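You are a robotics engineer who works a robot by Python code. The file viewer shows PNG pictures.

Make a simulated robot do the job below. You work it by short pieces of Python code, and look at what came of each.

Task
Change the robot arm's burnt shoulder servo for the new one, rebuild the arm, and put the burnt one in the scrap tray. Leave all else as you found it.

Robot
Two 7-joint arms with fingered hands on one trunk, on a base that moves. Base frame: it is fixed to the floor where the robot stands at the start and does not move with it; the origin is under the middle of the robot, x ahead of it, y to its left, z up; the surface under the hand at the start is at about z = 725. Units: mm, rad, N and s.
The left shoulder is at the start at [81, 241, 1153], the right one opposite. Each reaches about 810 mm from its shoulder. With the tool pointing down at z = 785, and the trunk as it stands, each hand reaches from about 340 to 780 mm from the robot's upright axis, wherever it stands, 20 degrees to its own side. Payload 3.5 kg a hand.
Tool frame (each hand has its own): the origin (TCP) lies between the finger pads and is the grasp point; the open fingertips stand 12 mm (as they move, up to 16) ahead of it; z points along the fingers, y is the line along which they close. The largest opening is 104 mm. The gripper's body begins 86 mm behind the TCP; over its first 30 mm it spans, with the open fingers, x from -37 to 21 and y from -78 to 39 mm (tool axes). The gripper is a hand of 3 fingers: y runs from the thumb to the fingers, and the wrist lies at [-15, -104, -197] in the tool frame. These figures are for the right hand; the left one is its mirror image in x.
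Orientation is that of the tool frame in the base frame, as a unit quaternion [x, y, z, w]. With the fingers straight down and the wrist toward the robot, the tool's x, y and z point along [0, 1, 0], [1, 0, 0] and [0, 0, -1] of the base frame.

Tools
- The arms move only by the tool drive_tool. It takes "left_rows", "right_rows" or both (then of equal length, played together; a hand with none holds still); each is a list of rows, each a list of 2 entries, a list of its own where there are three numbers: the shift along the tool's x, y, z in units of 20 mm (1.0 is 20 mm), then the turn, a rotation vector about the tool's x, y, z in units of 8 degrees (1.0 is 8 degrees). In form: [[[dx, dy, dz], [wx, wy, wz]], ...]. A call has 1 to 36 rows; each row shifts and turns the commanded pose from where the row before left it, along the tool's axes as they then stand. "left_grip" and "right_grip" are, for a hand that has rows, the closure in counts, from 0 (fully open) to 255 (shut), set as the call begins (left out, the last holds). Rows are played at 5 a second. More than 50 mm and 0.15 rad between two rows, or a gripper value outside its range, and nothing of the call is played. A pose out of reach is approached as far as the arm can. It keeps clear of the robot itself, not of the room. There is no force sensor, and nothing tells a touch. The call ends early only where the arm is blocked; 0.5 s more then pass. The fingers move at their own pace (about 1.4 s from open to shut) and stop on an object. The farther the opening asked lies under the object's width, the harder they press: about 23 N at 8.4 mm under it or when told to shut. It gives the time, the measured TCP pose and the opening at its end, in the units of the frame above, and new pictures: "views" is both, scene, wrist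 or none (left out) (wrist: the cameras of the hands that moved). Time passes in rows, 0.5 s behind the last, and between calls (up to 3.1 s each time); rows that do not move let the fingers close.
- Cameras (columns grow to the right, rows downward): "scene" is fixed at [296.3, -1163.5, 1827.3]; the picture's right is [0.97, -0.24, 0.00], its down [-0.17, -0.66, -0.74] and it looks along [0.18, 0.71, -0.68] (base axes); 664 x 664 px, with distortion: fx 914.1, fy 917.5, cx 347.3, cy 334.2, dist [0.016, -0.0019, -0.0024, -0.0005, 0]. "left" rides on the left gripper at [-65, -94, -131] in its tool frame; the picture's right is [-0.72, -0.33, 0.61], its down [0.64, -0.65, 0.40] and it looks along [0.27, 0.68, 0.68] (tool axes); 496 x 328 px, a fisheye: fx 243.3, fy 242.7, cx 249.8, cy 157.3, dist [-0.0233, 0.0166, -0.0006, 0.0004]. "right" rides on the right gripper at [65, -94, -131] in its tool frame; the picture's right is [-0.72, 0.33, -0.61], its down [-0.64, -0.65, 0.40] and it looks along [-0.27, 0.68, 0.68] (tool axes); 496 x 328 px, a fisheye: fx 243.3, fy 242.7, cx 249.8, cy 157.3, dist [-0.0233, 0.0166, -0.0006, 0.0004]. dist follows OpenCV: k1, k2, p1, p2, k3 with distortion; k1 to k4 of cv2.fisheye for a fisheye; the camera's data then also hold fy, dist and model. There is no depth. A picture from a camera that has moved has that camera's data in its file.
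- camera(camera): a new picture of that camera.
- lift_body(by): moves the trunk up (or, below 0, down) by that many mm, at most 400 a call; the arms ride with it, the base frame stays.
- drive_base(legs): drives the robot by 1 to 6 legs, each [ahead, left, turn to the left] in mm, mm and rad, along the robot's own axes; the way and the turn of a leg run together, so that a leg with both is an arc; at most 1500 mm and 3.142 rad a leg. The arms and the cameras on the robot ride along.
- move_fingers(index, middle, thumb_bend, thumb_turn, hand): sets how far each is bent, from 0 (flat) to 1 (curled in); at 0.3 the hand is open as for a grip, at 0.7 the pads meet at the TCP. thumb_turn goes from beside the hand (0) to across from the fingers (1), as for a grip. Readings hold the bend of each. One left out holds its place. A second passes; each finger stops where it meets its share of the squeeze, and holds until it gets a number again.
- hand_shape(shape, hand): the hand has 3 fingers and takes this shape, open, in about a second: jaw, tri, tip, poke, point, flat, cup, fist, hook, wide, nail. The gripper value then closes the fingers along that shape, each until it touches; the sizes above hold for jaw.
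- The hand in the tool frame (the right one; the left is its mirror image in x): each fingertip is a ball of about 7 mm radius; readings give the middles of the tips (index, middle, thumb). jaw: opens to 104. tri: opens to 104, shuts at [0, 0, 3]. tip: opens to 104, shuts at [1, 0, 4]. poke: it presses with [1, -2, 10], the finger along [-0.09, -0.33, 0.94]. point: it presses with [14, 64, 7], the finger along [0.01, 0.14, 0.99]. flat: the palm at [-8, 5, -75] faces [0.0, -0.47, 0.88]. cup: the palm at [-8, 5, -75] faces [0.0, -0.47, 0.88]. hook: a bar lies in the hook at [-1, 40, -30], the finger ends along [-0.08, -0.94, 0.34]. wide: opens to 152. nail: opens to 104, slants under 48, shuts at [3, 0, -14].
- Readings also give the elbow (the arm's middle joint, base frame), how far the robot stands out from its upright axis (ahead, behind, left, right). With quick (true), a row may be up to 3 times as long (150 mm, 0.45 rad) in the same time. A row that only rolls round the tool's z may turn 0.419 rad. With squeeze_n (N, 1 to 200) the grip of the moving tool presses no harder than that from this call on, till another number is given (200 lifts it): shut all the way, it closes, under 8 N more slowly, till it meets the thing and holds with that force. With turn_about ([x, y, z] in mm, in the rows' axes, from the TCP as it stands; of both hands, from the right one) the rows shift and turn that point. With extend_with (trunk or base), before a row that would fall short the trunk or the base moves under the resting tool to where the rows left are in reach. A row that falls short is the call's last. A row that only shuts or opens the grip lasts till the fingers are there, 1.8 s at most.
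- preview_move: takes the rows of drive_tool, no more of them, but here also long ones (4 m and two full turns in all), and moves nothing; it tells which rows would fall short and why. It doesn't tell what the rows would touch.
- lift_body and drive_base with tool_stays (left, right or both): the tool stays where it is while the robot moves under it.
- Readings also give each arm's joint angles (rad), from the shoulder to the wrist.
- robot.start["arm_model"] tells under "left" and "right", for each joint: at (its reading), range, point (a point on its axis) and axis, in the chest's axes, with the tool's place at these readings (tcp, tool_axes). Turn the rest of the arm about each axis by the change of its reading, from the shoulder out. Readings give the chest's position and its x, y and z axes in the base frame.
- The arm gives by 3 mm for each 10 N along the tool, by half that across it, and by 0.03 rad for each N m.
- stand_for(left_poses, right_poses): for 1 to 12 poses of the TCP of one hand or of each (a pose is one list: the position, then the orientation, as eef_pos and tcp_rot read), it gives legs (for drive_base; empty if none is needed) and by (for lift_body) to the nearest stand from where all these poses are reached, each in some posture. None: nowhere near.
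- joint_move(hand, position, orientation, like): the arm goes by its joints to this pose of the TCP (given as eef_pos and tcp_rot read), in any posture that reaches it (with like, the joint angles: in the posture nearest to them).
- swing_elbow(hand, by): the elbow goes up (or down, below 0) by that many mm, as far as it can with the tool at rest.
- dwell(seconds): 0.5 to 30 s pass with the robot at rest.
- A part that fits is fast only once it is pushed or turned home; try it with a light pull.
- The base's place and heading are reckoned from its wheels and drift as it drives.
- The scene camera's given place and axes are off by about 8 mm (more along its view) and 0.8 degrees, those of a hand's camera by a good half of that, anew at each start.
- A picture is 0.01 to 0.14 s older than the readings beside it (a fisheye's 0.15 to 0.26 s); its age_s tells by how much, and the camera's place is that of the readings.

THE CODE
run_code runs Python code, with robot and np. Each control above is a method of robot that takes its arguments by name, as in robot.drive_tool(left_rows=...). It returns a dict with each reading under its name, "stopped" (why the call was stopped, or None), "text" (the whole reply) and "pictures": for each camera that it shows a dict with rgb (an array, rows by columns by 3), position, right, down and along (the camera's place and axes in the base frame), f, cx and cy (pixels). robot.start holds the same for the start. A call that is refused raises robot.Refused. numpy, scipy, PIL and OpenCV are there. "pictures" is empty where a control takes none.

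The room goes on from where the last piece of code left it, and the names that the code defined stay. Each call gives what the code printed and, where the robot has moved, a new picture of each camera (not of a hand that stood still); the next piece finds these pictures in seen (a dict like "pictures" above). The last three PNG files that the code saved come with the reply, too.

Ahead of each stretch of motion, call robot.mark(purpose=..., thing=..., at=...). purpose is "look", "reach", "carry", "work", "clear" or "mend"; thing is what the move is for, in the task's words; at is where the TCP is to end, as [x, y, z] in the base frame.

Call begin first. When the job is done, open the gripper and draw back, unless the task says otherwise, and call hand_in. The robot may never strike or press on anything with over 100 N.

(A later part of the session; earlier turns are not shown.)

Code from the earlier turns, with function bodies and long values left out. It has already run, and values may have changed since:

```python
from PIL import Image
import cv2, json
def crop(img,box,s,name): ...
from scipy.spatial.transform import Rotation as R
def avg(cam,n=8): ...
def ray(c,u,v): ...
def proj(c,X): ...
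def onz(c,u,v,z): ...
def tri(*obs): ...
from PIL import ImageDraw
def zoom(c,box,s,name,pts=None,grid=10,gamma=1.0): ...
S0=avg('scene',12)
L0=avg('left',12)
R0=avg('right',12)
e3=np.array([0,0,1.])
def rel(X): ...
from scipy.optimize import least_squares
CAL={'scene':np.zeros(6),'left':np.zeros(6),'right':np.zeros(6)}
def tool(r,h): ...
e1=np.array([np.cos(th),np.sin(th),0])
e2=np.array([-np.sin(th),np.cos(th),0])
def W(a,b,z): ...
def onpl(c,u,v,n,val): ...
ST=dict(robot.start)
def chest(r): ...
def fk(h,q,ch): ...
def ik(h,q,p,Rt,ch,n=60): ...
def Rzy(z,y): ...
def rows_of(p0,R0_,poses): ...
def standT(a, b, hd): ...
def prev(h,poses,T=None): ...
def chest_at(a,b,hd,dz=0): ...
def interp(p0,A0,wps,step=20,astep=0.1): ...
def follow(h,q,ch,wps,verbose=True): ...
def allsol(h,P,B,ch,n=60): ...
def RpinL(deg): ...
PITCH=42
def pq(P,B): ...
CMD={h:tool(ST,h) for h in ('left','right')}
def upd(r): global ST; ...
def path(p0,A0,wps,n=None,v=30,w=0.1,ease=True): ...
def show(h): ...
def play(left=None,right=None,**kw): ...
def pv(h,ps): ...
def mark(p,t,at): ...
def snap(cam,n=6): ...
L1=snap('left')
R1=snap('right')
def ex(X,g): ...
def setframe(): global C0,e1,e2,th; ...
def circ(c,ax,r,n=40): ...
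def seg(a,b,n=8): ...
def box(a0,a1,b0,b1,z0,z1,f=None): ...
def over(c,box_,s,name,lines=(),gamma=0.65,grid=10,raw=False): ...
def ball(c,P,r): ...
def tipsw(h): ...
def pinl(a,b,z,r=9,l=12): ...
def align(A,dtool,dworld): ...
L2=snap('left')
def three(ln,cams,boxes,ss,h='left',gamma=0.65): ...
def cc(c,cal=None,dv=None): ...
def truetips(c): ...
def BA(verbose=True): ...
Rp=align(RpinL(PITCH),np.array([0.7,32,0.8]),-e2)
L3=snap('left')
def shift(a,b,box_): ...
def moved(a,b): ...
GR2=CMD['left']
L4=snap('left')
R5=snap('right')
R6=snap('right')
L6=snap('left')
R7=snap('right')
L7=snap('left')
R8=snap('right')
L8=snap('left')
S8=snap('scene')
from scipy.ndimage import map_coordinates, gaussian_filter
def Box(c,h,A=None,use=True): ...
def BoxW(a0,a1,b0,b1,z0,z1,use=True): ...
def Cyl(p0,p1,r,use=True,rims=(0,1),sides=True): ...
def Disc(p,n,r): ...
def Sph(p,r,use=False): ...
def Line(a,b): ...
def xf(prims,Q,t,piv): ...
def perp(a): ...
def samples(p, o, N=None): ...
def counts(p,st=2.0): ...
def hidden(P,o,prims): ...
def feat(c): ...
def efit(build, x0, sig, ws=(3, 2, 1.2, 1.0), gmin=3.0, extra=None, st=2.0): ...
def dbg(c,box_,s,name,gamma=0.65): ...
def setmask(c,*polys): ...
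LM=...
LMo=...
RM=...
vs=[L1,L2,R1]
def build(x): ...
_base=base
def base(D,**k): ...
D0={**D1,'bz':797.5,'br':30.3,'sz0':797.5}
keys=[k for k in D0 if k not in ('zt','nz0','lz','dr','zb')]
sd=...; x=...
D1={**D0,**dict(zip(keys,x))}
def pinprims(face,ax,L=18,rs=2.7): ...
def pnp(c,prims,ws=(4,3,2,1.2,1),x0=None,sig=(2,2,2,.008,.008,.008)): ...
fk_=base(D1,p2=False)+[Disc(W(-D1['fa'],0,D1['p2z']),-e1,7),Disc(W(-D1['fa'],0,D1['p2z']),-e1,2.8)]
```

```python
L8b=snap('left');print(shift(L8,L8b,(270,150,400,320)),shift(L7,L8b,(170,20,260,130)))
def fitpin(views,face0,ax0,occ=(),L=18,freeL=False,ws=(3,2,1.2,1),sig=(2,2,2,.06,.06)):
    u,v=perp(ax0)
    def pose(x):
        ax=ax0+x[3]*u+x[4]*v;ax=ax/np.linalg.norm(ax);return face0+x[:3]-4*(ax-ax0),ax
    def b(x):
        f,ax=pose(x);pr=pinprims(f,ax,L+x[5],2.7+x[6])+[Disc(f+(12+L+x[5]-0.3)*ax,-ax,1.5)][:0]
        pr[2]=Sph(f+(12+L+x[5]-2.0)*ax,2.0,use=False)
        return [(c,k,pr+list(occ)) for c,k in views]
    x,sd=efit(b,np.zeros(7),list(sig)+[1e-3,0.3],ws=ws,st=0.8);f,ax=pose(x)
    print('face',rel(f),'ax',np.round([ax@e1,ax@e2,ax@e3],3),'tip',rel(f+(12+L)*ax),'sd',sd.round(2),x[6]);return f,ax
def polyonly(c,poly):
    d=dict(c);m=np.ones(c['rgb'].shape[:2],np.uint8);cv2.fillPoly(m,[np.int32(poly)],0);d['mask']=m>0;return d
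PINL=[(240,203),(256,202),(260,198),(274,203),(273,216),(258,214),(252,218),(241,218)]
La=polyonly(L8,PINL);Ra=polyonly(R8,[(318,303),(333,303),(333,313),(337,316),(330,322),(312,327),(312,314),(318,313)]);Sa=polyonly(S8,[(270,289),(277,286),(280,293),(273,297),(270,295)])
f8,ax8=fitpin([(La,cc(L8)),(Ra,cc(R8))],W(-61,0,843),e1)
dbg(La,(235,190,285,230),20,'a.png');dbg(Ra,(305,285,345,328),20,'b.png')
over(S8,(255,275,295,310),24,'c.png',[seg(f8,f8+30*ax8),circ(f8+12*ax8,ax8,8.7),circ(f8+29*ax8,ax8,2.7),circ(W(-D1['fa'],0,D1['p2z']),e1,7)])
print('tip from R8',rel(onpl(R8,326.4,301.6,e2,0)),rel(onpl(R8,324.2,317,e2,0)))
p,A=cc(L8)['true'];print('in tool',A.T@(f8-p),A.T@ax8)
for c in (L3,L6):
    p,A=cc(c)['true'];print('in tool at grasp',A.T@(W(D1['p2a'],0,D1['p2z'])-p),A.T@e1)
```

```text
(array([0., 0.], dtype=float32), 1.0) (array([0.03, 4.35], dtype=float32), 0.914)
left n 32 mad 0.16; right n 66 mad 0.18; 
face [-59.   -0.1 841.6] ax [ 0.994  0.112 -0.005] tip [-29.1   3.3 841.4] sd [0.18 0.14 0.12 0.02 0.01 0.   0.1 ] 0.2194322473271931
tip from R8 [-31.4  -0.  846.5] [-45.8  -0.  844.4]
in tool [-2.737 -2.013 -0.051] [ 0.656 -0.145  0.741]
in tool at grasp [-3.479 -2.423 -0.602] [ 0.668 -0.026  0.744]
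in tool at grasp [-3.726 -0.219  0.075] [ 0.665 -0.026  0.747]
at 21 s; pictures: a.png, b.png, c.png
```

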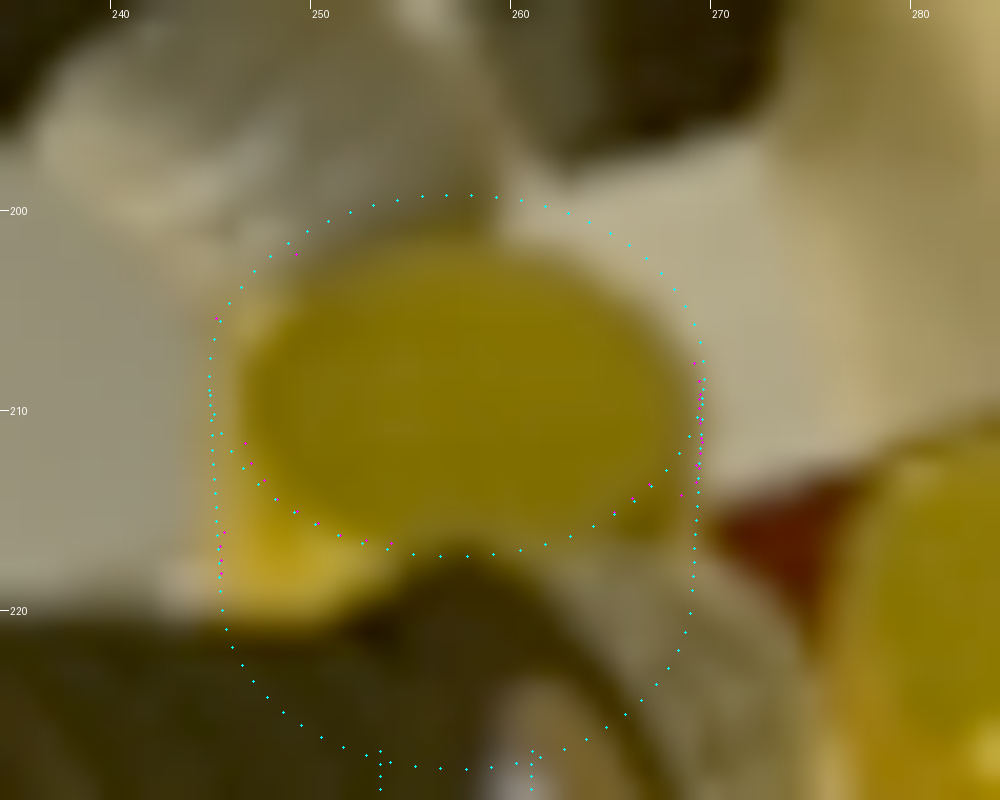

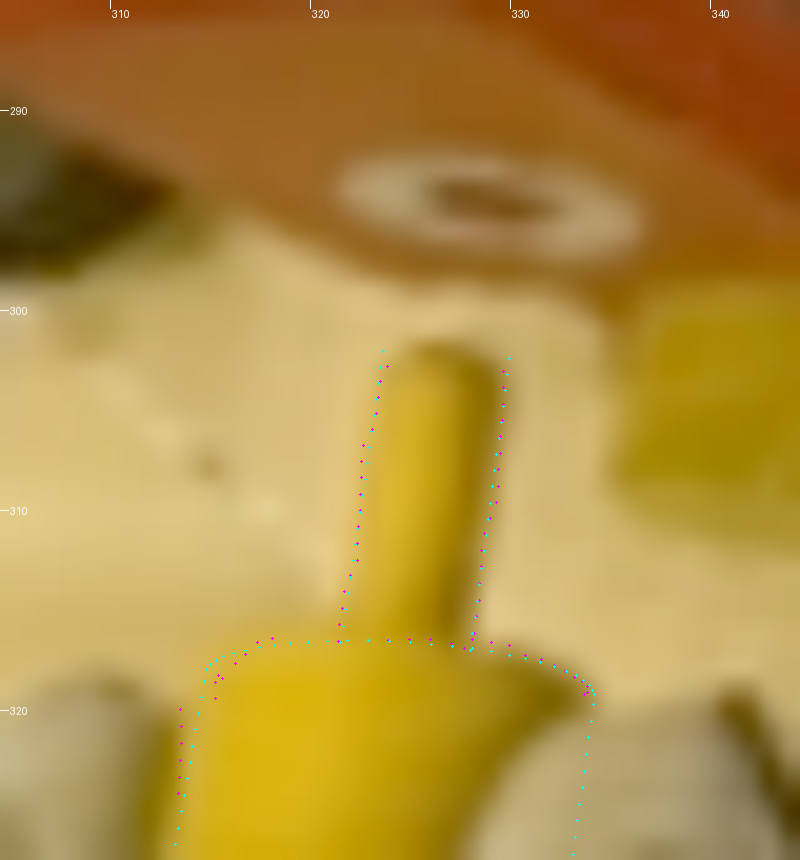

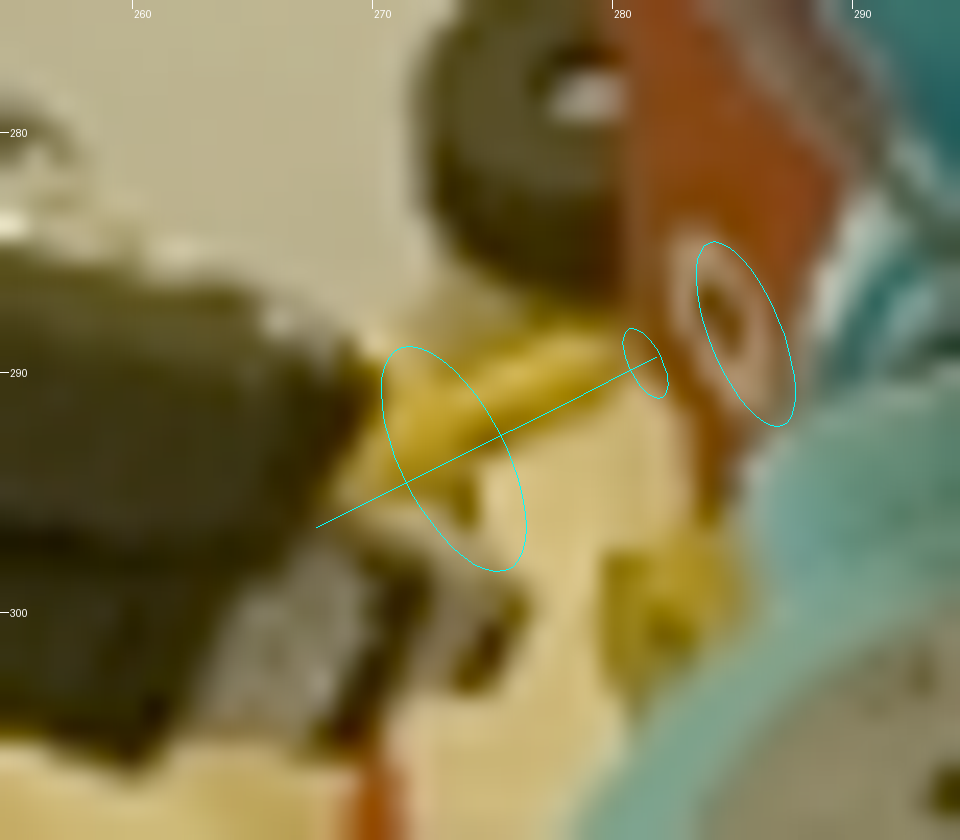

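```python
def pinprims(face,ax,L=17,rs=2.9,ch=0.7):
    return [Disc(face,-ax,9-ch),Cyl(face+ch*ax,face+12*ax,8.9,rims=(1,)),Cyl(face+12*ax,face+(12+L-1.5)*ax,rs,rims=()),Line(face+(12+L)*ax,face+(12+L)*ax+1e-3*ax)][:3]
def fitpin(views,face0,ax0,L=17,ws=(3,2,1.2,1),sig=(2,2,2,.1,.1),extra=None):
    u,v=perp(ax0)
    def pose(x):
        ax=ax0+x[3]*u+x[4]*v;ax=ax/np.linalg.norm(ax);return face0+x[:3]-4*(ax-ax0),ax
    def b(x):
        f,ax=pose(x);return [(c,k,pinprims(f,ax,L)) for c,k in views]
    x,sd=efit(b,np.zeros(5),sig,ws=ws,st=0.8,extra=(lambda x:extra(*pose(x))) if extra else None);f,ax=pose(x)
    print('face',rel(f),'ax',np.round([ax@e1,ax@e2,ax@e3],3),'tip',rel(f+(12+L)*ax),'sd',sd.round(2));return f,ax
PINL=[(240,203),(248,203),(250,196),(274,196),(273,216),(258,214),(252,218),(241,218)]
La=polyonly(L8,PINL)
f8,ax8=fitpin([(La,cc(L8)),(Ra,cc(R8))],W(-59,0,841.6),(e1+0.1*e2)/1.005,ws=(2,1.5,1,1))
dbg(La,(235,190,285,230),20,'a.png');dbg(Ra,(305,285,345,328),20,'b.png')
p,A=cc(L8)['true'];print('in tool',A.T@(f8-p),A.T@ax8)
ims=[]
for c in (L3,L6,L7,L8):
    zoom(c,(230,185,290,240),10,'t.png',gamma=0.6);ims.append(np.array(Image.open('t.png')))
Image.fromarray(np.vstack([np.hstack(ims[:2]),np.hstack(ims[2:])])).save('c.png')
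```

```text
left n 35 mad 0.31; right n 60 mad 0.11; 
face [-58.8   0.4 841.4] ax [ 0.995  0.103 -0.013] tip [-30.    3.4 841. ] sd [0.19 0.16 0.12 0.03 0.02]
in tool [-2.792 -2.507  0.154] [ 0.651 -0.135  0.747]
at 21 s; pictures: b.png, t.png, c.png
```

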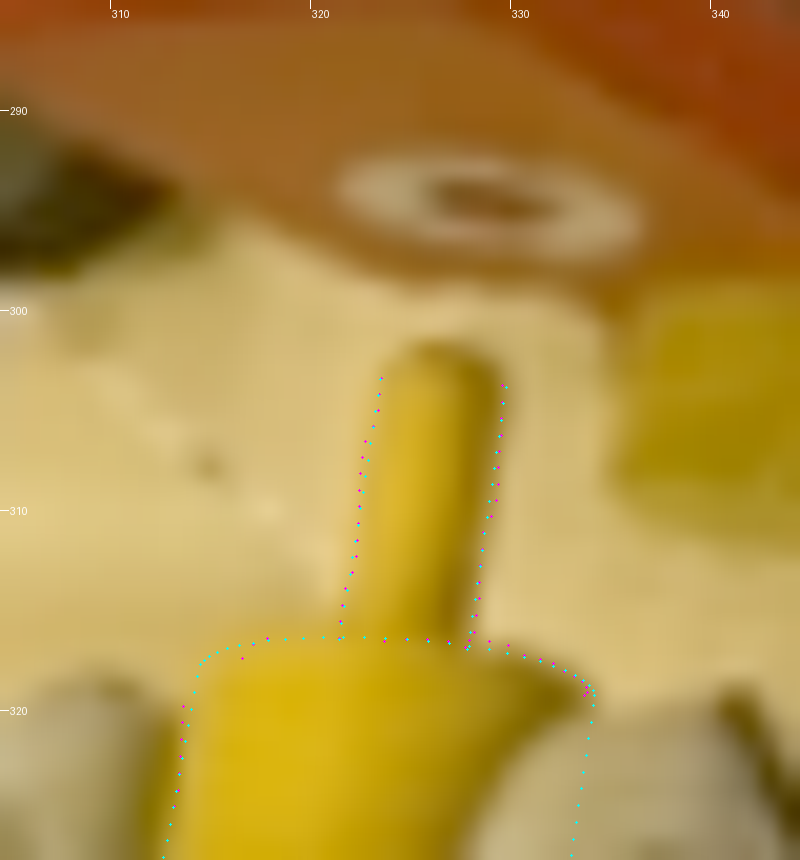

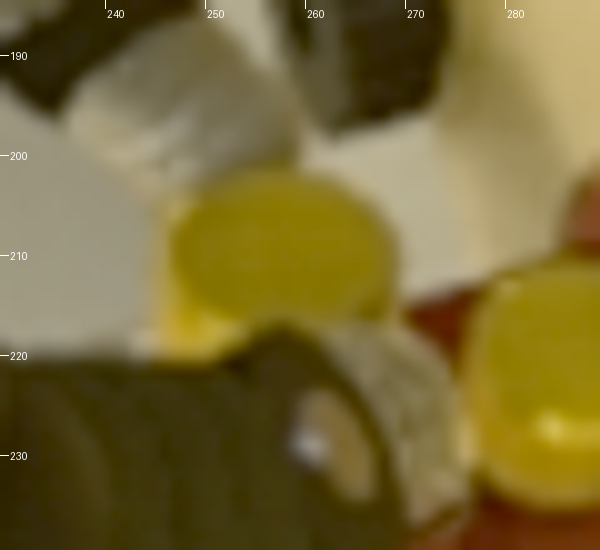

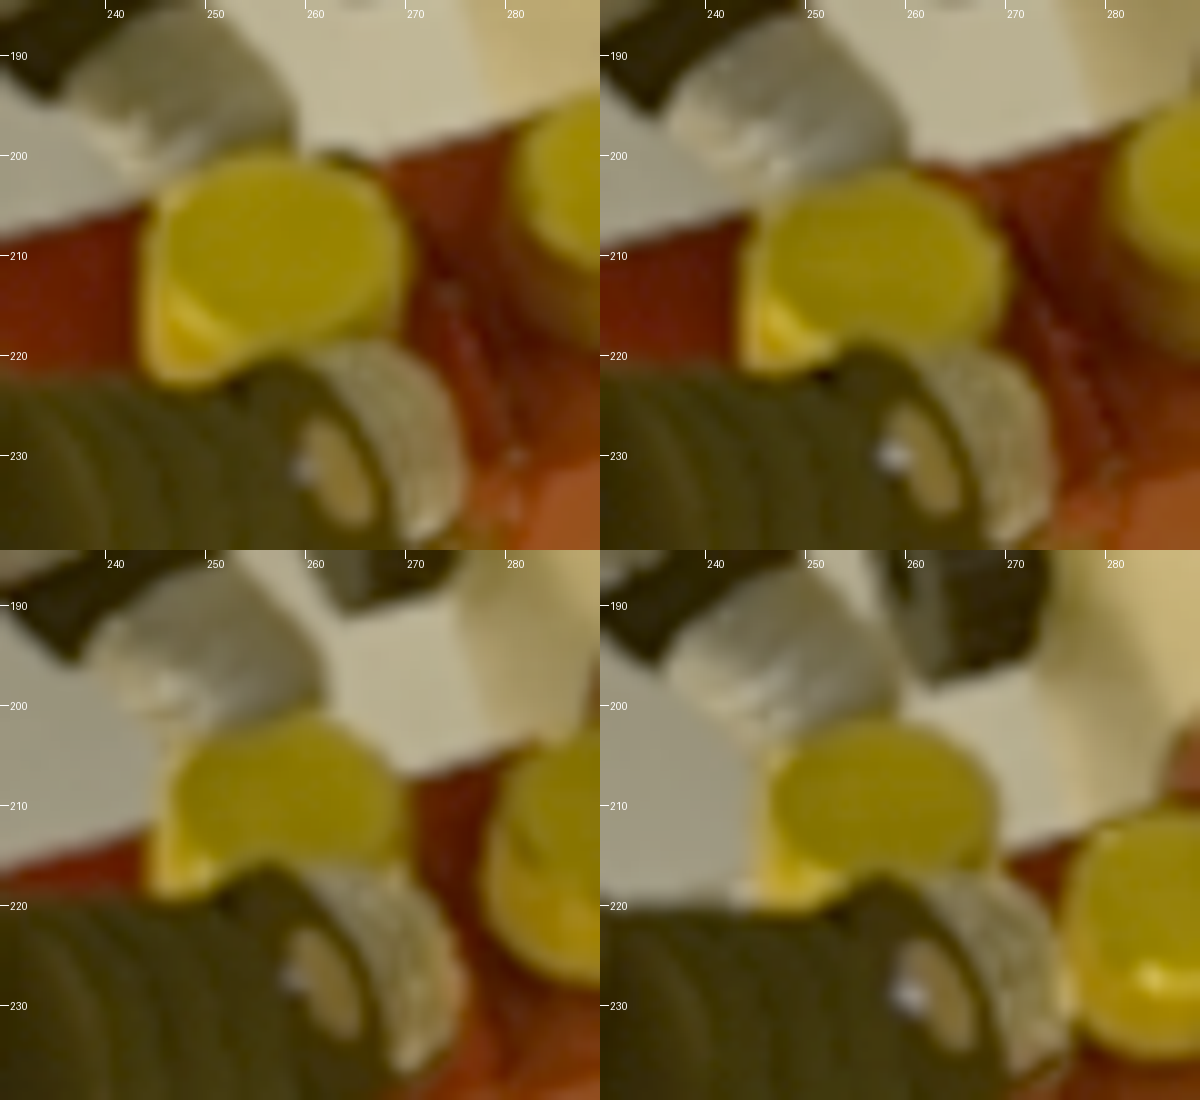

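```python
HZ=747.3
holes=[W(158.1,108.9+40*i,HZ) for i in range(6)]
over(S8,(285,195,375,295),10,'a.png',[circ(h,e3,3.2) for h in holes]+[seg(h,h+30*e3) for h in holes]+box(138,178,89,329,727.4,HZ))
over(R8,(230,100,400,270),6,'b.png',[circ(h,e3,3.2) for h in holes]+[seg(h,h+30*e3) for h in holes]+box(138,178,89,329,727.4,HZ))
p,A=cc(L8)['true'];PF=A.T@(f8-p);PA=A.T@ax8;PT=PF+29*PA
Rr=align(R.from_rotvec(e3*np.radians(90)).as_matrix()@R.from_rotvec(e2*np.radians(90)).as_matrix()@RpinL(PITCH),PA,-e3)
print(Rr.T@np.c_[e1,e2,e3])
def hold(P,A): return P-A@PT
tgt=hold(holes[2]+8*e3,Rr)
mid=R.from_matrix(Rp)*R.from_rotvec(0.5*R.from_matrix(Rp.T@Rr).as_rotvec())
wl=[(W(-72,25,853),Rp),(W(-25,150,865),mid.as_matrix()),(tgt+30*e3-25*e1,Rr),(tgt,Rr)]
pl=path(*CMD['left'],wl);print(len(pl));pv('left',pl)
for P,A in pl: print(rel(P),'tip',rel(P+A@PT),'knuckle',rel(P+A@[20,45,-60]),'wrist',rel(P+A@[15,-104,-197]),'cam',rel(P+A@[-65,-94,-131]))
```

```text
[[ 0.09   0.754 -0.651]
 [ 0.991 -0.001  0.135]
 [ 0.101 -0.657 -0.747]]
30
every row is in reach
left fingertips at the last pose, as now bent (base frame): [[614.0, 257.0, 783.0], [580.0, 297.0, 822.0], [587.0, 249.0, 779.0]]
[-63.    6.1 847.2] tip [-35.9  11.6 844.6] knuckle [-95.7 -37.8 902.2] wrist [-195.9  114.7  990.1] cam [-200.7  104.8  886.5]
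[-69.6  16.4 850.7] tip [-42.5  22.  848. ] knuckle [-102.3  -27.5  905.7] wrist [-202.5  125.   993.6] cam [-207.3  115.1  890. ]
[-71.3  27.  853.3] tip [-44.1  32.6 850.7] knuckle [-104.   -16.9  908.4] wrist [-204.1  135.6  996.2] cam [-209.   125.6  892.6]
[-67.8  37.4 855. ] tip [-40.7  43.1 852.1] knuckle [-99.8  -6.3 910.5] wrist [-200.4  146.1  998. ] cam [-205.8  135.4  894.5]
[-63.6  49.7 856.8] tip [-36.6  55.8 853.3] knuckle [-93.6   6.5 913.9] wrist [-195.5  158.8 1000. ] cam [-202.7  145.8  896.9]
[-59.   62.6 858.5] tip [-32.5  69.5 853.9] knuckle [-85.6  20.7 918.3] wrist [-189.9  172.6 1002.1] cam [-200.1  155.3  899.9]
[-54.6  74.8 860.1] tip [-28.7  82.7 853.8] knuckle [-76.4  34.9 923. ] wrist [-184.1  186.1 1004. ] cam [-198.   163.1  903.3]
[-50.3  86.5 861.4] tip [-25.2  95.4 853.2] knuckle [-66.5  49.5 927.7] wrist [-178.1  199.4 1005.5] cam [-196.1  169.4  907.4]
[-46.2  97.6 862.5] tip [-22.2 107.4 852.2] knuckle [-56.   64.4 932. ] wrist [-172.2  212.3 1006.7] cam [-194.   174.6  912. ]
[-42.1 108.2 863.4] tip [-19.6 118.7 850.8] knuckle [-45.2  79.7 935.5] wrist [-166.4  225.1 1007.3] cam [-191.4  179.1  917.3]
[-38.1 118.3 864. ] tip [-17.2 129.3 849.2] knuckle [-34.6  95.3 938.1] wrist [-160.9  237.5 1007.5] cam [-188.3  183.2  922.9]
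[-34.2 128.1 864.5] tip [-15.1 139.2 847.6] knuckle [-24.3 111.  939.6] wrist [-155.6  249.5 1007.3] cam [-184.5  187.4  928.8]
[-30.3 137.5 864.8] tip [-13.1 148.5 846. ] knuckle [-14.8 126.4 940.1] wrist [-150.6  261.1 1006.6] cam [-180.   191.8  934.6]
[-26.5 146.6 865. ] tip [-11.  157.3 844.5] knuckle [ -6.2 141.4 939.7] wrist [-145.9  272.3 1005.7] cam [-175.   196.9  940. ]
[-22.  155.3 864.8] tip [ -8.2 165.5 842.9] knuckle [  2.3 155.5 938.6] wrist [-140.8  282.7 1004.4] cam [-169.1  202.1  944.7]
[-14.5 162.6 863.9] tip [ -2.6 172.2 840.6] knuckle [ 13.9 169.2 935.8] wrist [-132.8  292.1 1002.1] cam [-159.4  206.2  949.4]
[ -4.2 168.8 862. ] tip [  5.6 177.4 837.4] knuckle [ 28.1 182.4 931.3] wrist [-122.2  300.3  998.5] cam [-146.2  209.3  953.8]
[  8.5 173.9 859.3] tip [ 16.  181.2 833.5] knuckle [ 44.1 194.8 925.1] wrist [-109.5  307.4  993.9] cam [-129.8  211.9  957.5]
[ 23.1 178.  855.8] tip [ 28.4 183.8 829.1] knuckle [ 61.3 206.1 917.3] wrist [-95.1 313.4 988.3] cam [-111.   214.3  960.4]
[ 39.2 181.3 851.5] tip [ 42.5 185.5 824.1] knuckle [ 79.1 216.2 908.2] wrist [-79.4 318.4 981.9] cam [-90.3 216.7 962. ]
[ 56.4 184.  846.3] tip [ 57.8 186.4 818.6] knuckle [ 97.2 224.9 898.1] wrist [-62.9 322.4 974.7] cam [-68.4 219.1 962.1]
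[ 74.2 186.1 840.3] tip [ 74.1 186.9 812.5] knuckle [115.3 232.1 887.4] wrist [-45.8 325.5 966.9] cam [-46.3 221.5 960.5]
[ 92.2 187.8 833.6] tip [ 90.9 187.2 805.7] knuckle [133.2 237.8 876.5] wrist [-28.5 327.9 958.6] cam [-24.5 223.8 957.2]
[109.4 189.1 826.3] tip [107.2 187.6 798.6] knuckle [150.  241.9 866.2] wrist [-11.9 329.8 950.3] cam [ -4.7 225.8 952.2]
[123.7 190.2 819.4] tip [121.1 188.1 791.8] knuckle [164.1 244.3 857.8] wrist [  2.2 331.  942.8] cam [ 11.1 227.3 946.5]
[135.3 191.1 813.2] tip [132.5 188.9 785.6] knuckle [175.6 245.5 851.1] wrist [ 13.6 332.  936.5] cam [ 23.  228.3 940.7]
[144.8 191.4 804.5] tip [142.  189.2 776.9] knuckle [185.1 245.9 842.4] wrist [ 23.1 332.3 927.8] cam [ 32.5 228.7 931.9]
[152.4 191.3 794.3] tip [149.7 189.1 766.7] knuckle [192.8 245.8 832.2] wrist [ 30.8 332.2 917.6] cam [ 40.2 228.6 921.7]
[157.8 191.2 786.9] tip [155.1 189.  759.2] knuckle [198.1 245.6 824.7] wrist [ 36.2 332.1 910.1] cam [ 45.6 228.4 914.3]
[160.8 191.1 782.9] tip [158.1 188.9 755.3] knuckle [201.1 245.6 820.8] wrist [ 39.2 332.  906.2] cam [ 48.6 228.3 910.4]
at 21 s; pictures: scene, a.png, b.png
```

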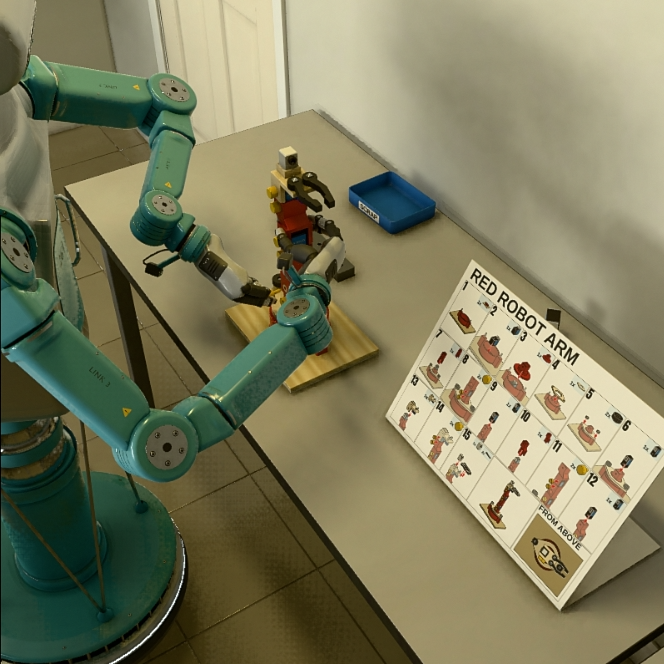

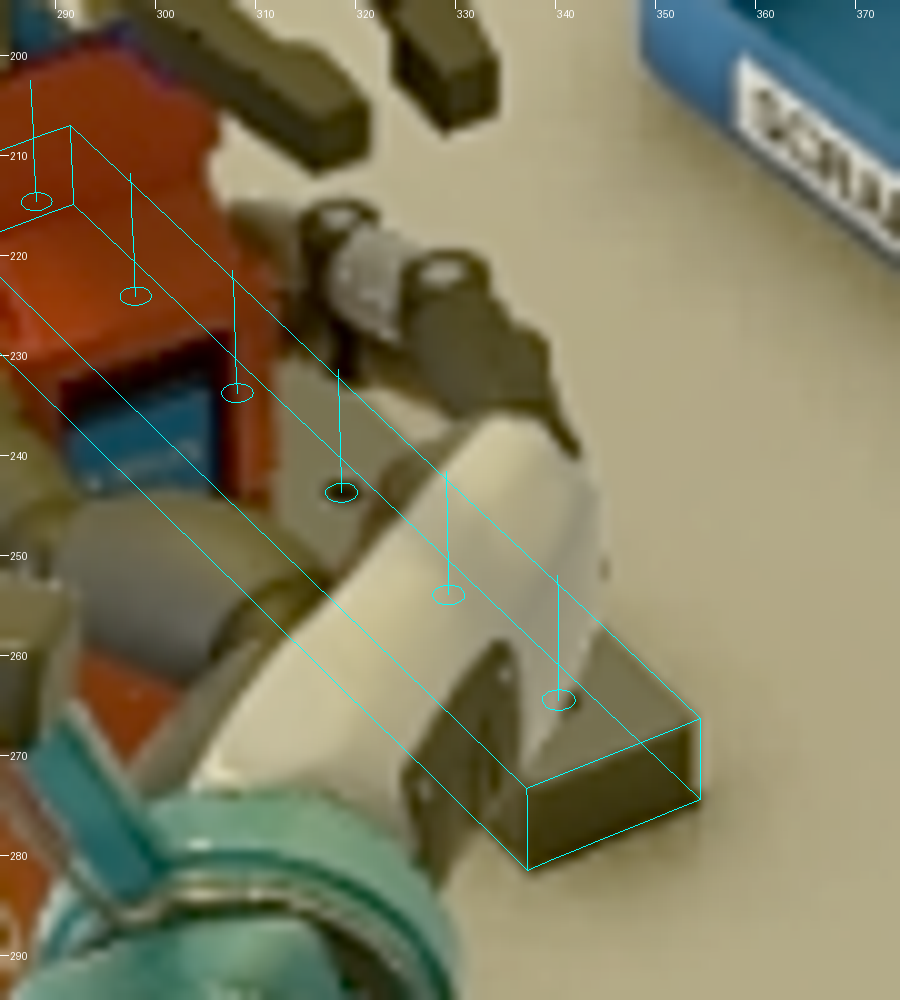

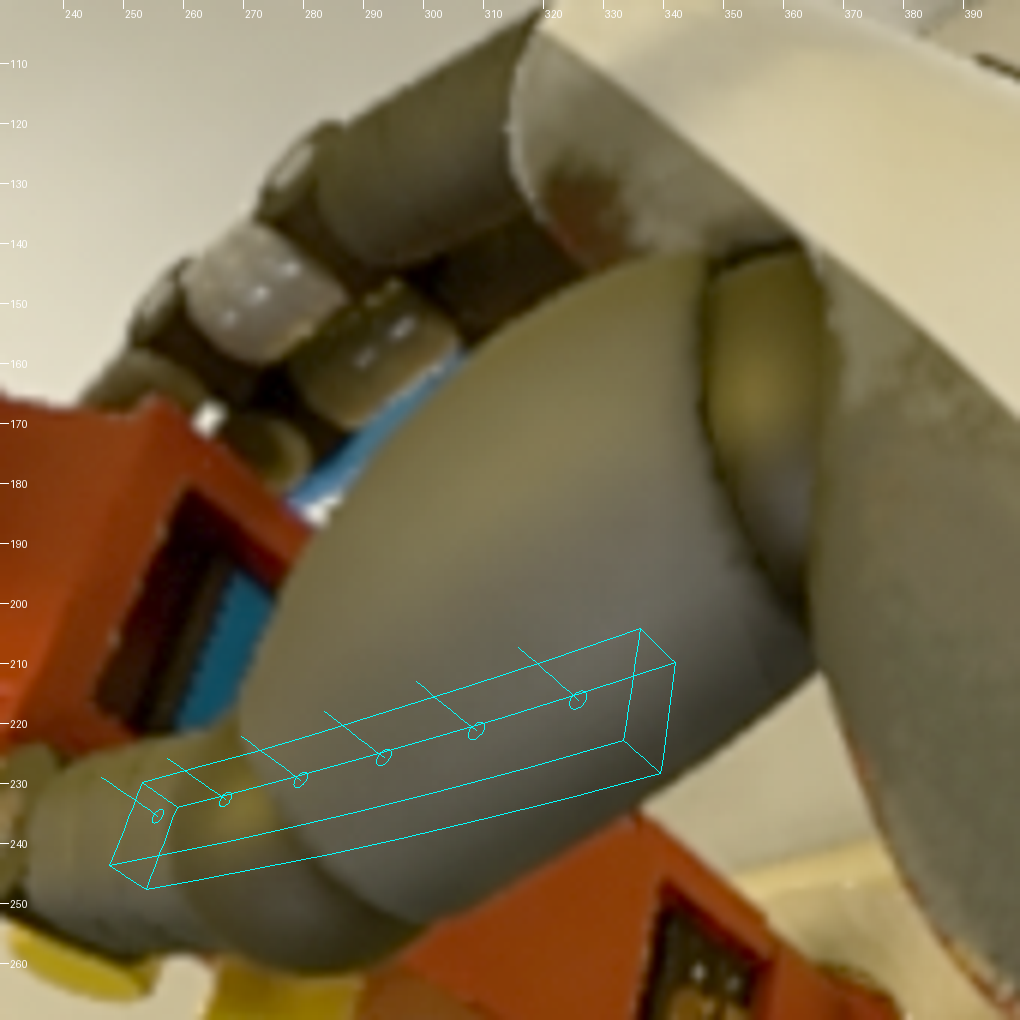

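```python
mark('carry','upper shoulder pin',hold(holes[2]-15*e3,Rr))
r=play(left=pl)
L9=snap('left');S9=snap('scene');R9=snap('right')
p,A=tool(ST,'left')
rail=[circ(h,e3,3.0) for h in holes]+box(138,178,89,329,727.4,HZ)
def pinlines(p,A): return [(x,(255,0,255)) for x in (circ(p+A@PF,A@PA,8.5),circ(p+A@(PF+12*PA),A@PA,9),circ(p+A@(PF+28*PA),A@PA,2.9),seg(p+A@PF,p+A@PT))]
over(L9,(180,100,400,328),5.5,'a.png',rail+pinlines(p,A))
over(S9,(300,220,340,260),24,'b.png',rail+pinlines(p,A))
```

```text
t 27.7 stopped None chest [60.0, 1.2, 1155.0]
left rel [162.  190.3 783. ] meas-cmd [ 1.2 -0.8  0.1] rot [-0.04 -0.29  0.02] w 11.6 tips [[-1.5, 10.8, 4.5], [7.9, -1.8, -57.7], [1.3, -17.2, 3.2]] q [0.998, 0.993, -1.368, 1.58, 0.082, -0.295, 2.07] elb [-125.  521. 1029.]
at 28 s; pictures: scene, left, a.png, b.png
```

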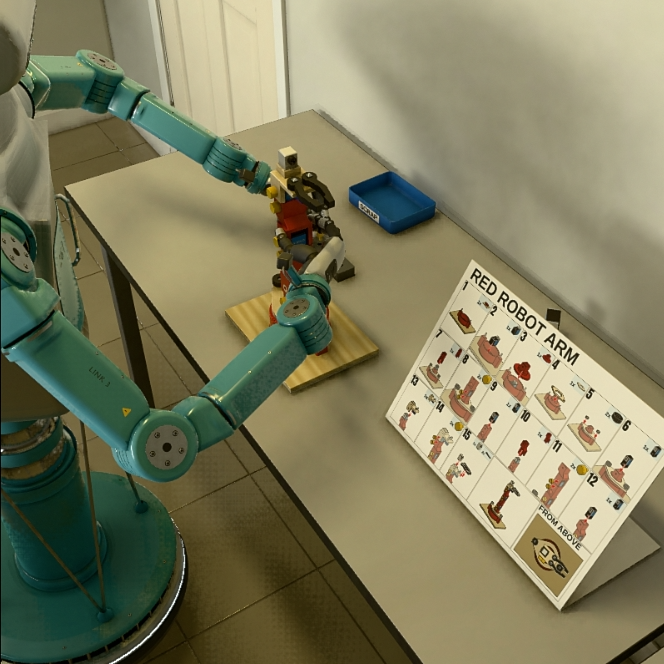

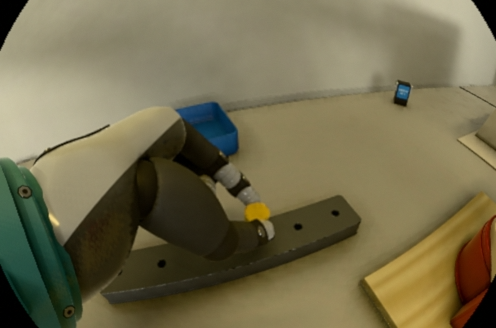

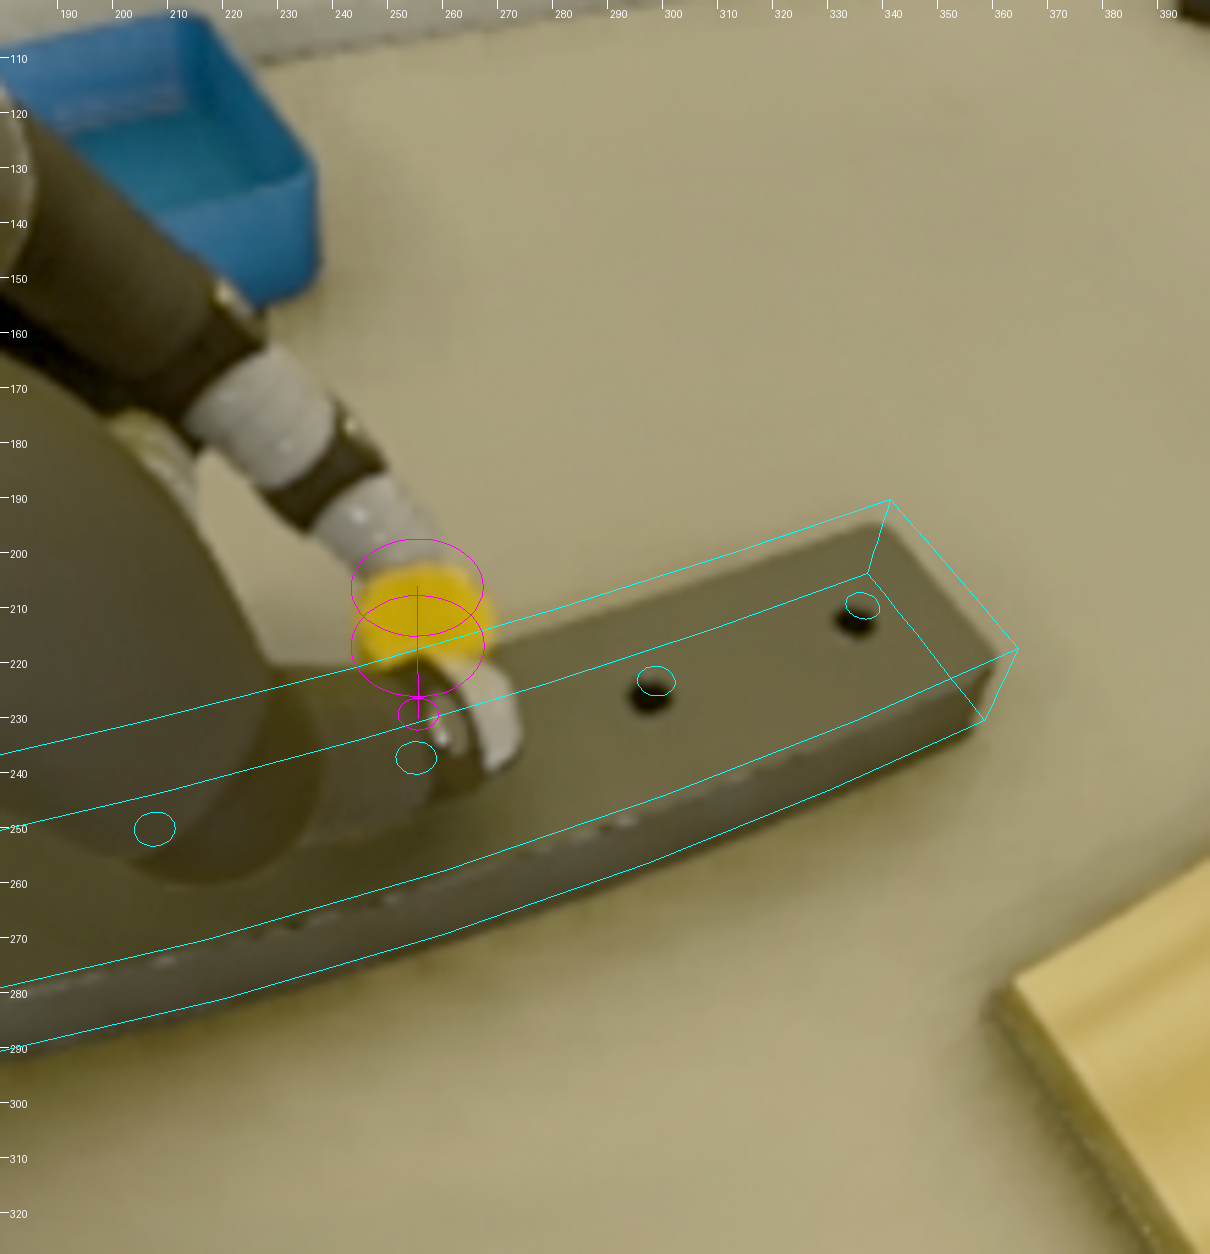

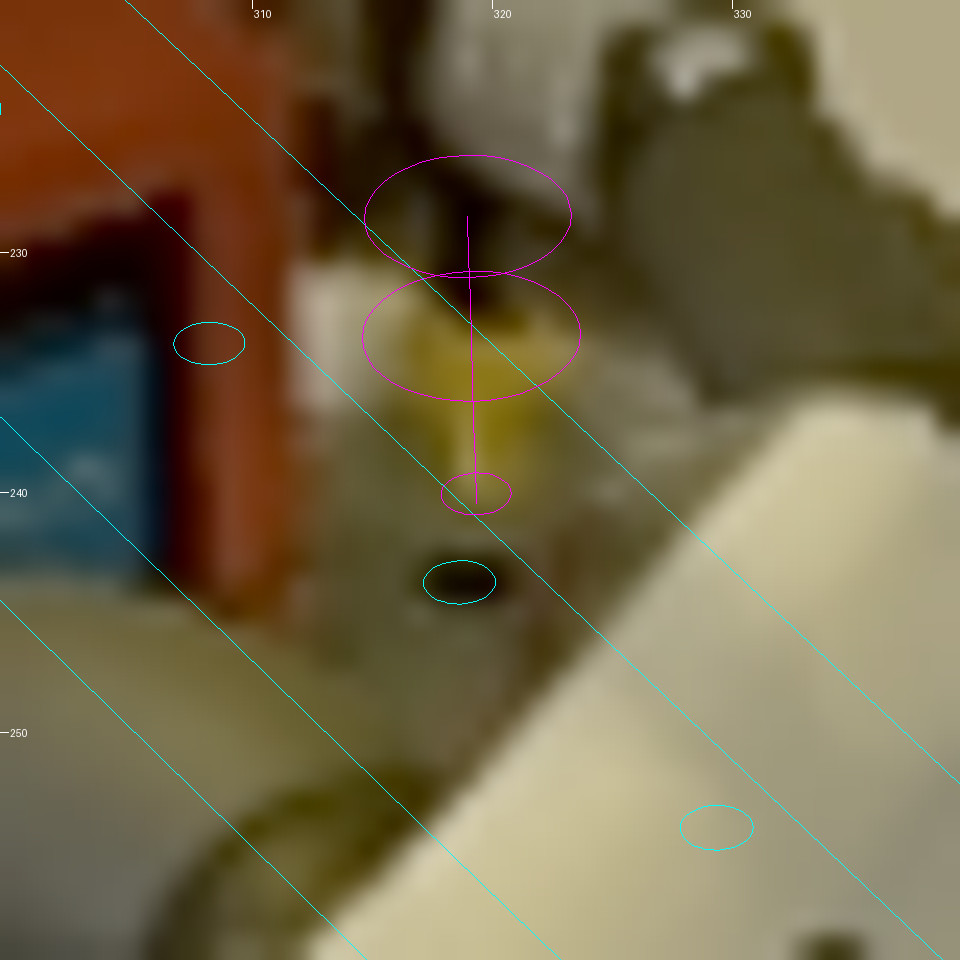

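```python
r=robot.camera(camera='left');print(r.keys());print(r['text'])
def mount(c,tl):
    p,A=tl;B=np.c_[c['right'],c['down'],c['along']];return A.T@(c['position']-p),A.T@B
for c in (L0,L1,L2,L3,L4,L6,L7,L8,L9): 
    t,B=mount(c,c['tool']);print(t.round(2),R.from_matrix(B).as_rotvec().round(4))
for c in (R0,R1,R5,R6,R7,R8,R9): 
    t,B=mount(c,c['tool']);print(t.round(2),R.from_matrix(B).as_rotvec().round(4))
print(seen['left']['position'],L9['position'],r['pictures']['left']['position'])
```

```text
dict_keys(['stopped', 'text', 'taken', 'pictures'])
taken
[ -65.1  -93.1 -131.4] [-0.679 -0.838 -2.346]
[ -65.26  -92.88 -130.34] [-0.679 -0.837 -2.344]
[ -65.27  -93.01 -130.24] [-0.68  -0.837 -2.346]
[ -65.69  -92.81 -130.92] [-0.678 -0.836 -2.347]
[ -66.11  -92.72 -132.45] [-0.674 -0.833 -2.346]
[ -66.47  -91.74 -130.26] [-0.679 -0.84  -2.343]
[ -65.17  -92.99 -131.28] [-0.678 -0.836 -2.346]
[ -65.    -93.55 -131.57] [-0.68  -0.834 -2.346]
[ -65.57  -95.79 -131.06] [-0.678 -0.834 -2.349]
[  64.68  -93.78 -130.48] [-0.682  0.839  2.344]
[  64.44  -93.41 -131.12] [-0.676  0.837  2.347]
[  63.78  -93.42 -132.39] [-0.677  0.838  2.347]
[  64.97  -92.71 -132.03] [-0.682  0.834  2.347]
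[  64.5   -93.57 -132.42] [-0.678  0.839  2.344]
[  64.5   -93.54 -132.33] [-0.678  0.839  2.344]
[  64.6   -93.67 -132.39] [-0.678  0.84   2.344]
[482.7 255.1 910. ] [482.7 255.1 910. ] [482.7 255.1 910. ]
at 28 s; pictures: none, as the robot has not moved
```

```python
MT={'left':(np.array([-65,-93.5,-131.3]),R.from_rotvec([-0.6785,-0.837,-2.3458]).as_matrix()),'right':(np.array([65,-93.5,-131.3]),R.from_rotvec([-0.6785,0.837,2.3458]).as_matrix())}
def settool(c):
    t,B=MT[c['name']];Bw=np.c_[c['right'],c['down'],c['along']];U,_,Vt=np.linalg.svd(Bw);A=U@Vt@B.T;c['tool']=(c['position']-A@t,A)
def snap(cam,n=6):
    c=avg(cam,n);c['name']=cam
    if cam!='scene': settool(c);c['tips']=np.array(ST[cam+'_fingertips'])
    return c
sh=0.7*np.array([-0.27,0.55,1.0])
CAL['left'][:3]+=MT['left'][1].T@sh
for c in (L3,L6,L7,L8,L9,R8,R9): settool(c)
pnp(L8,base(D1,p2=False),x0=L8['dv'],ws=(2,1.2,1));La=polyonly(L8,PINL)
f8,ax8=fitpin([(La,cc(L8)),(Ra,cc(R8))],f8,ax8,ws=(1.5,1,1))
p,A=cc(L8)['true'];PF=A.T@(f8-p);PA=A.T@ax8;PT=PF+29*PA;print(PF,PA,PT)
def railp(w=18,b0=89,b1=329,hr=3.0,a=158.1,zt=727.4): return [BoxW(a-w,a+w,b0,b1,zt,HZ)]+[Disc(h,e3,hr) for h in holes]
setmask(L9,LM)
x,sd=efit(lambda x:[(L9,cc(L9,dv=x[:6]),railp(*x[6:]))],[0,0,0,0,0,0,18,89,329,3.0],[2,2,2,.006,.006,.006,2,2,2,.4],ws=(5,4,3,2,1.2,1),st=1.5)
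print(x,sd);L9['dv']=x[:6];RD=x[6:]
p,A=cc(L9)['true'];print('true',rel(p),'tip',rel(p+A@PT),'ax',np.c_[e1,e2,e3].T@A@PA,'cmd',rel(CMD['left'][0]))
dbg(L9,(90,170,380,320),4.8,'a.png')
over(L9,(230,185,290,240),16,'b.png',pinlines(p,A))
over(S9,(305,225,335,250),32,'c.png',rail+pinlines(p,A))
```

```text
left n 439 mad 0.20; 
dv [ 2.544 -1.613 -0.942  0.003 -0.003  0.003] sd [0.18  0.117 0.131 0.001 0.002 0.001] true [-57.5  -1.5 844.5]
left n 35 mad 0.31; right n 60 mad 0.11; 
face [-58.8   0.4 841.4] ax [ 0.995  0.104 -0.013] tip [-30.    3.4 841. ] sd [0.19 0.16 0.12 0.03 0.02]
[-3.236 -1.869  1.083] [ 0.65  -0.135  0.748] [15.603 -5.772 22.783]
left n 132 mad 0.12; 
[ -0.415   0.065   4.669   0.001  -0.001  -0.     20.038  89.418 324.69    3.28 ] [0.376 0.326 0.394 0.004 0.005 0.003 0.134 0.355 0.577 0.119]
true [158.9 189.8 787.1] tip [156.9 186.6 759.2] ax [ 0.004 -0.003 -1.   ] cmd [160.8 191.1 782.9]
at 28 s; pictures: a.png, b.png, c.png
```

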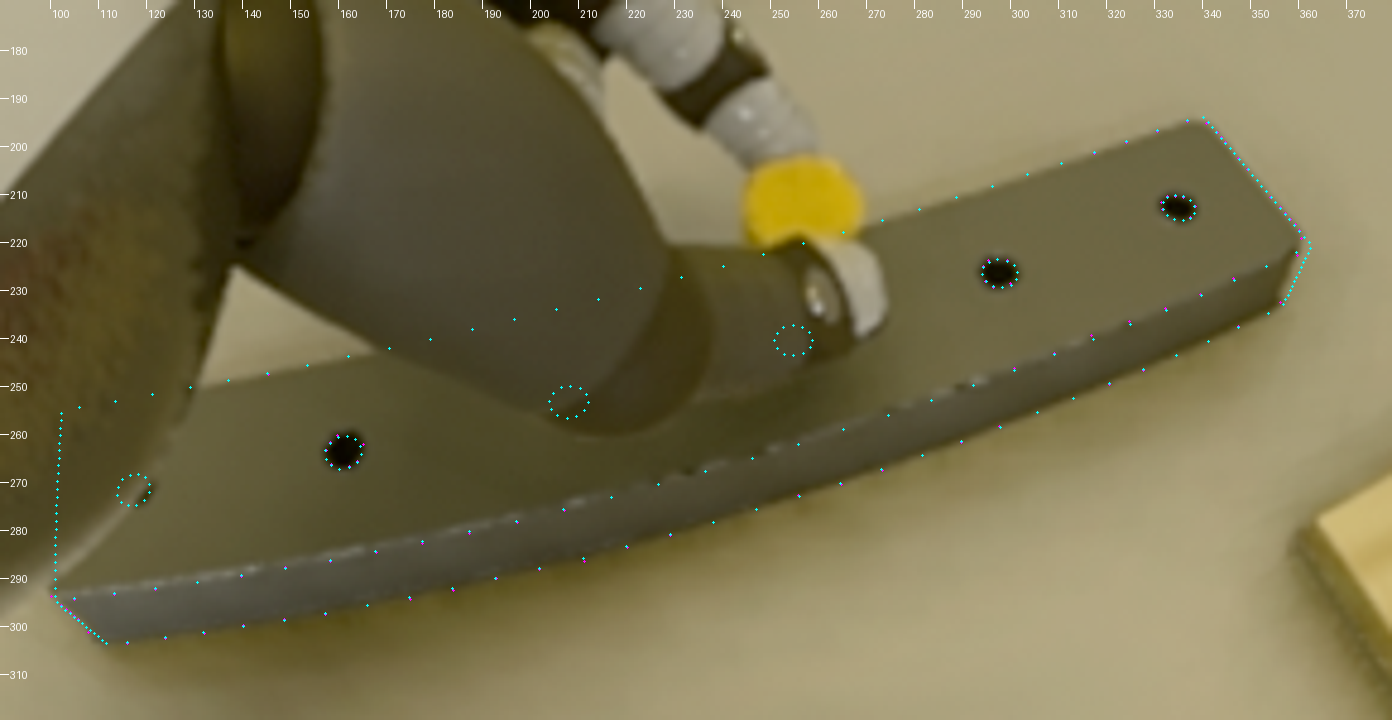

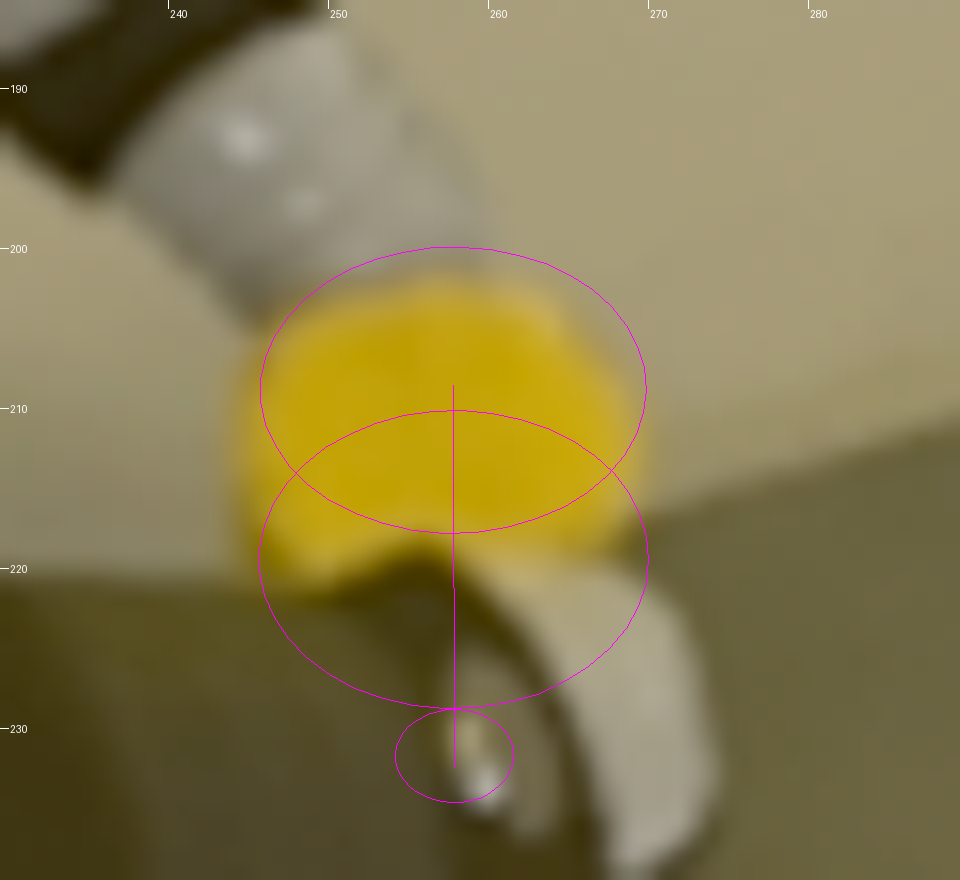

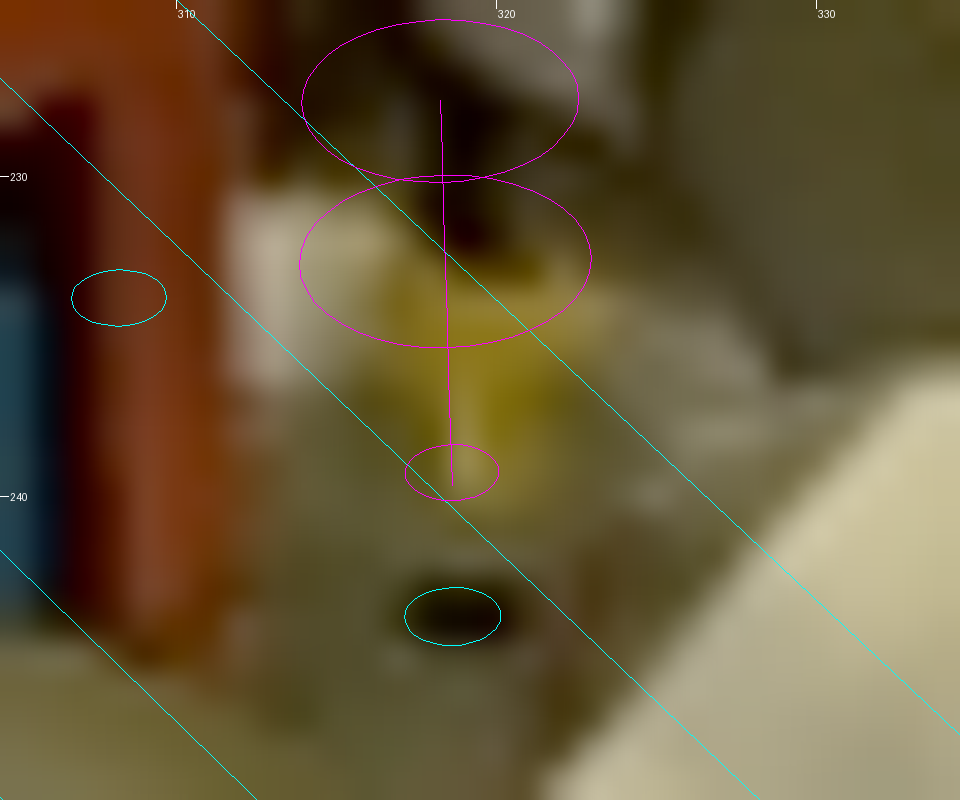

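```python
P0,A0=CMD['left']
r=play(left=[(P0+(-0.2*e1+2.4*e2)*f-d*e3,A0) for f,d in ((0.6,2.5),(1,5.5),(1,7))])
L10=snap('left');S10=snap('scene',16);setmask(L10,LM)
pnp(L10,railp(*RD),x0=[0,0,4,0,0,0],ws=(4,3,2,1.2,1))
p,A=cc(L10)['true'];print('tip',rel(p+A@PT),'cmd',rel(CMD['left'][0]))
over(L10,(230,185,290,250),14,'a.png',pinlines(p,A)+rail)
zoom(S10,(307,228,331,250),40,'b.png',grid=2,gamma=0.7)
p,A=L10['tool'];over(S10,(307,228,331,250),40,'c.png',pinlines(p,A)+rail+[(ball(S10,p+A@t,7),(255,255,255)) for t in L10['tips']],grid=2)
```

```text
t 28.5 stopped None chest [59.9, 1.1, 1155.0]
left rel [160.7 193.1 776.6] meas-cmd [ 0.1 -0.4  0.7] rot [-0.01 -0.14 -0.03] w 11.7 tips [[-1.5, 10.8, 4.5], [7.9, -1.8, -57.7], [1.3, -17.2, 3.2]] q [0.974, 0.988, -1.349, 1.562, 0.061, -0.281, 2.075] elb [-128.  519. 1026.]
left n 120 mad 0.11; 
dv [ 1.63  -0.057  3.41  -0.    -0.004  0.002] sd [0.275 0.316 0.257 0.004 0.006 0.002] true [160.8 192.4 779.4]
tip [159.  189.1 751.5] cmd [160.6 193.5 775.9]
at 29 s; pictures: scene, left, a.png, b.png, c.png
```

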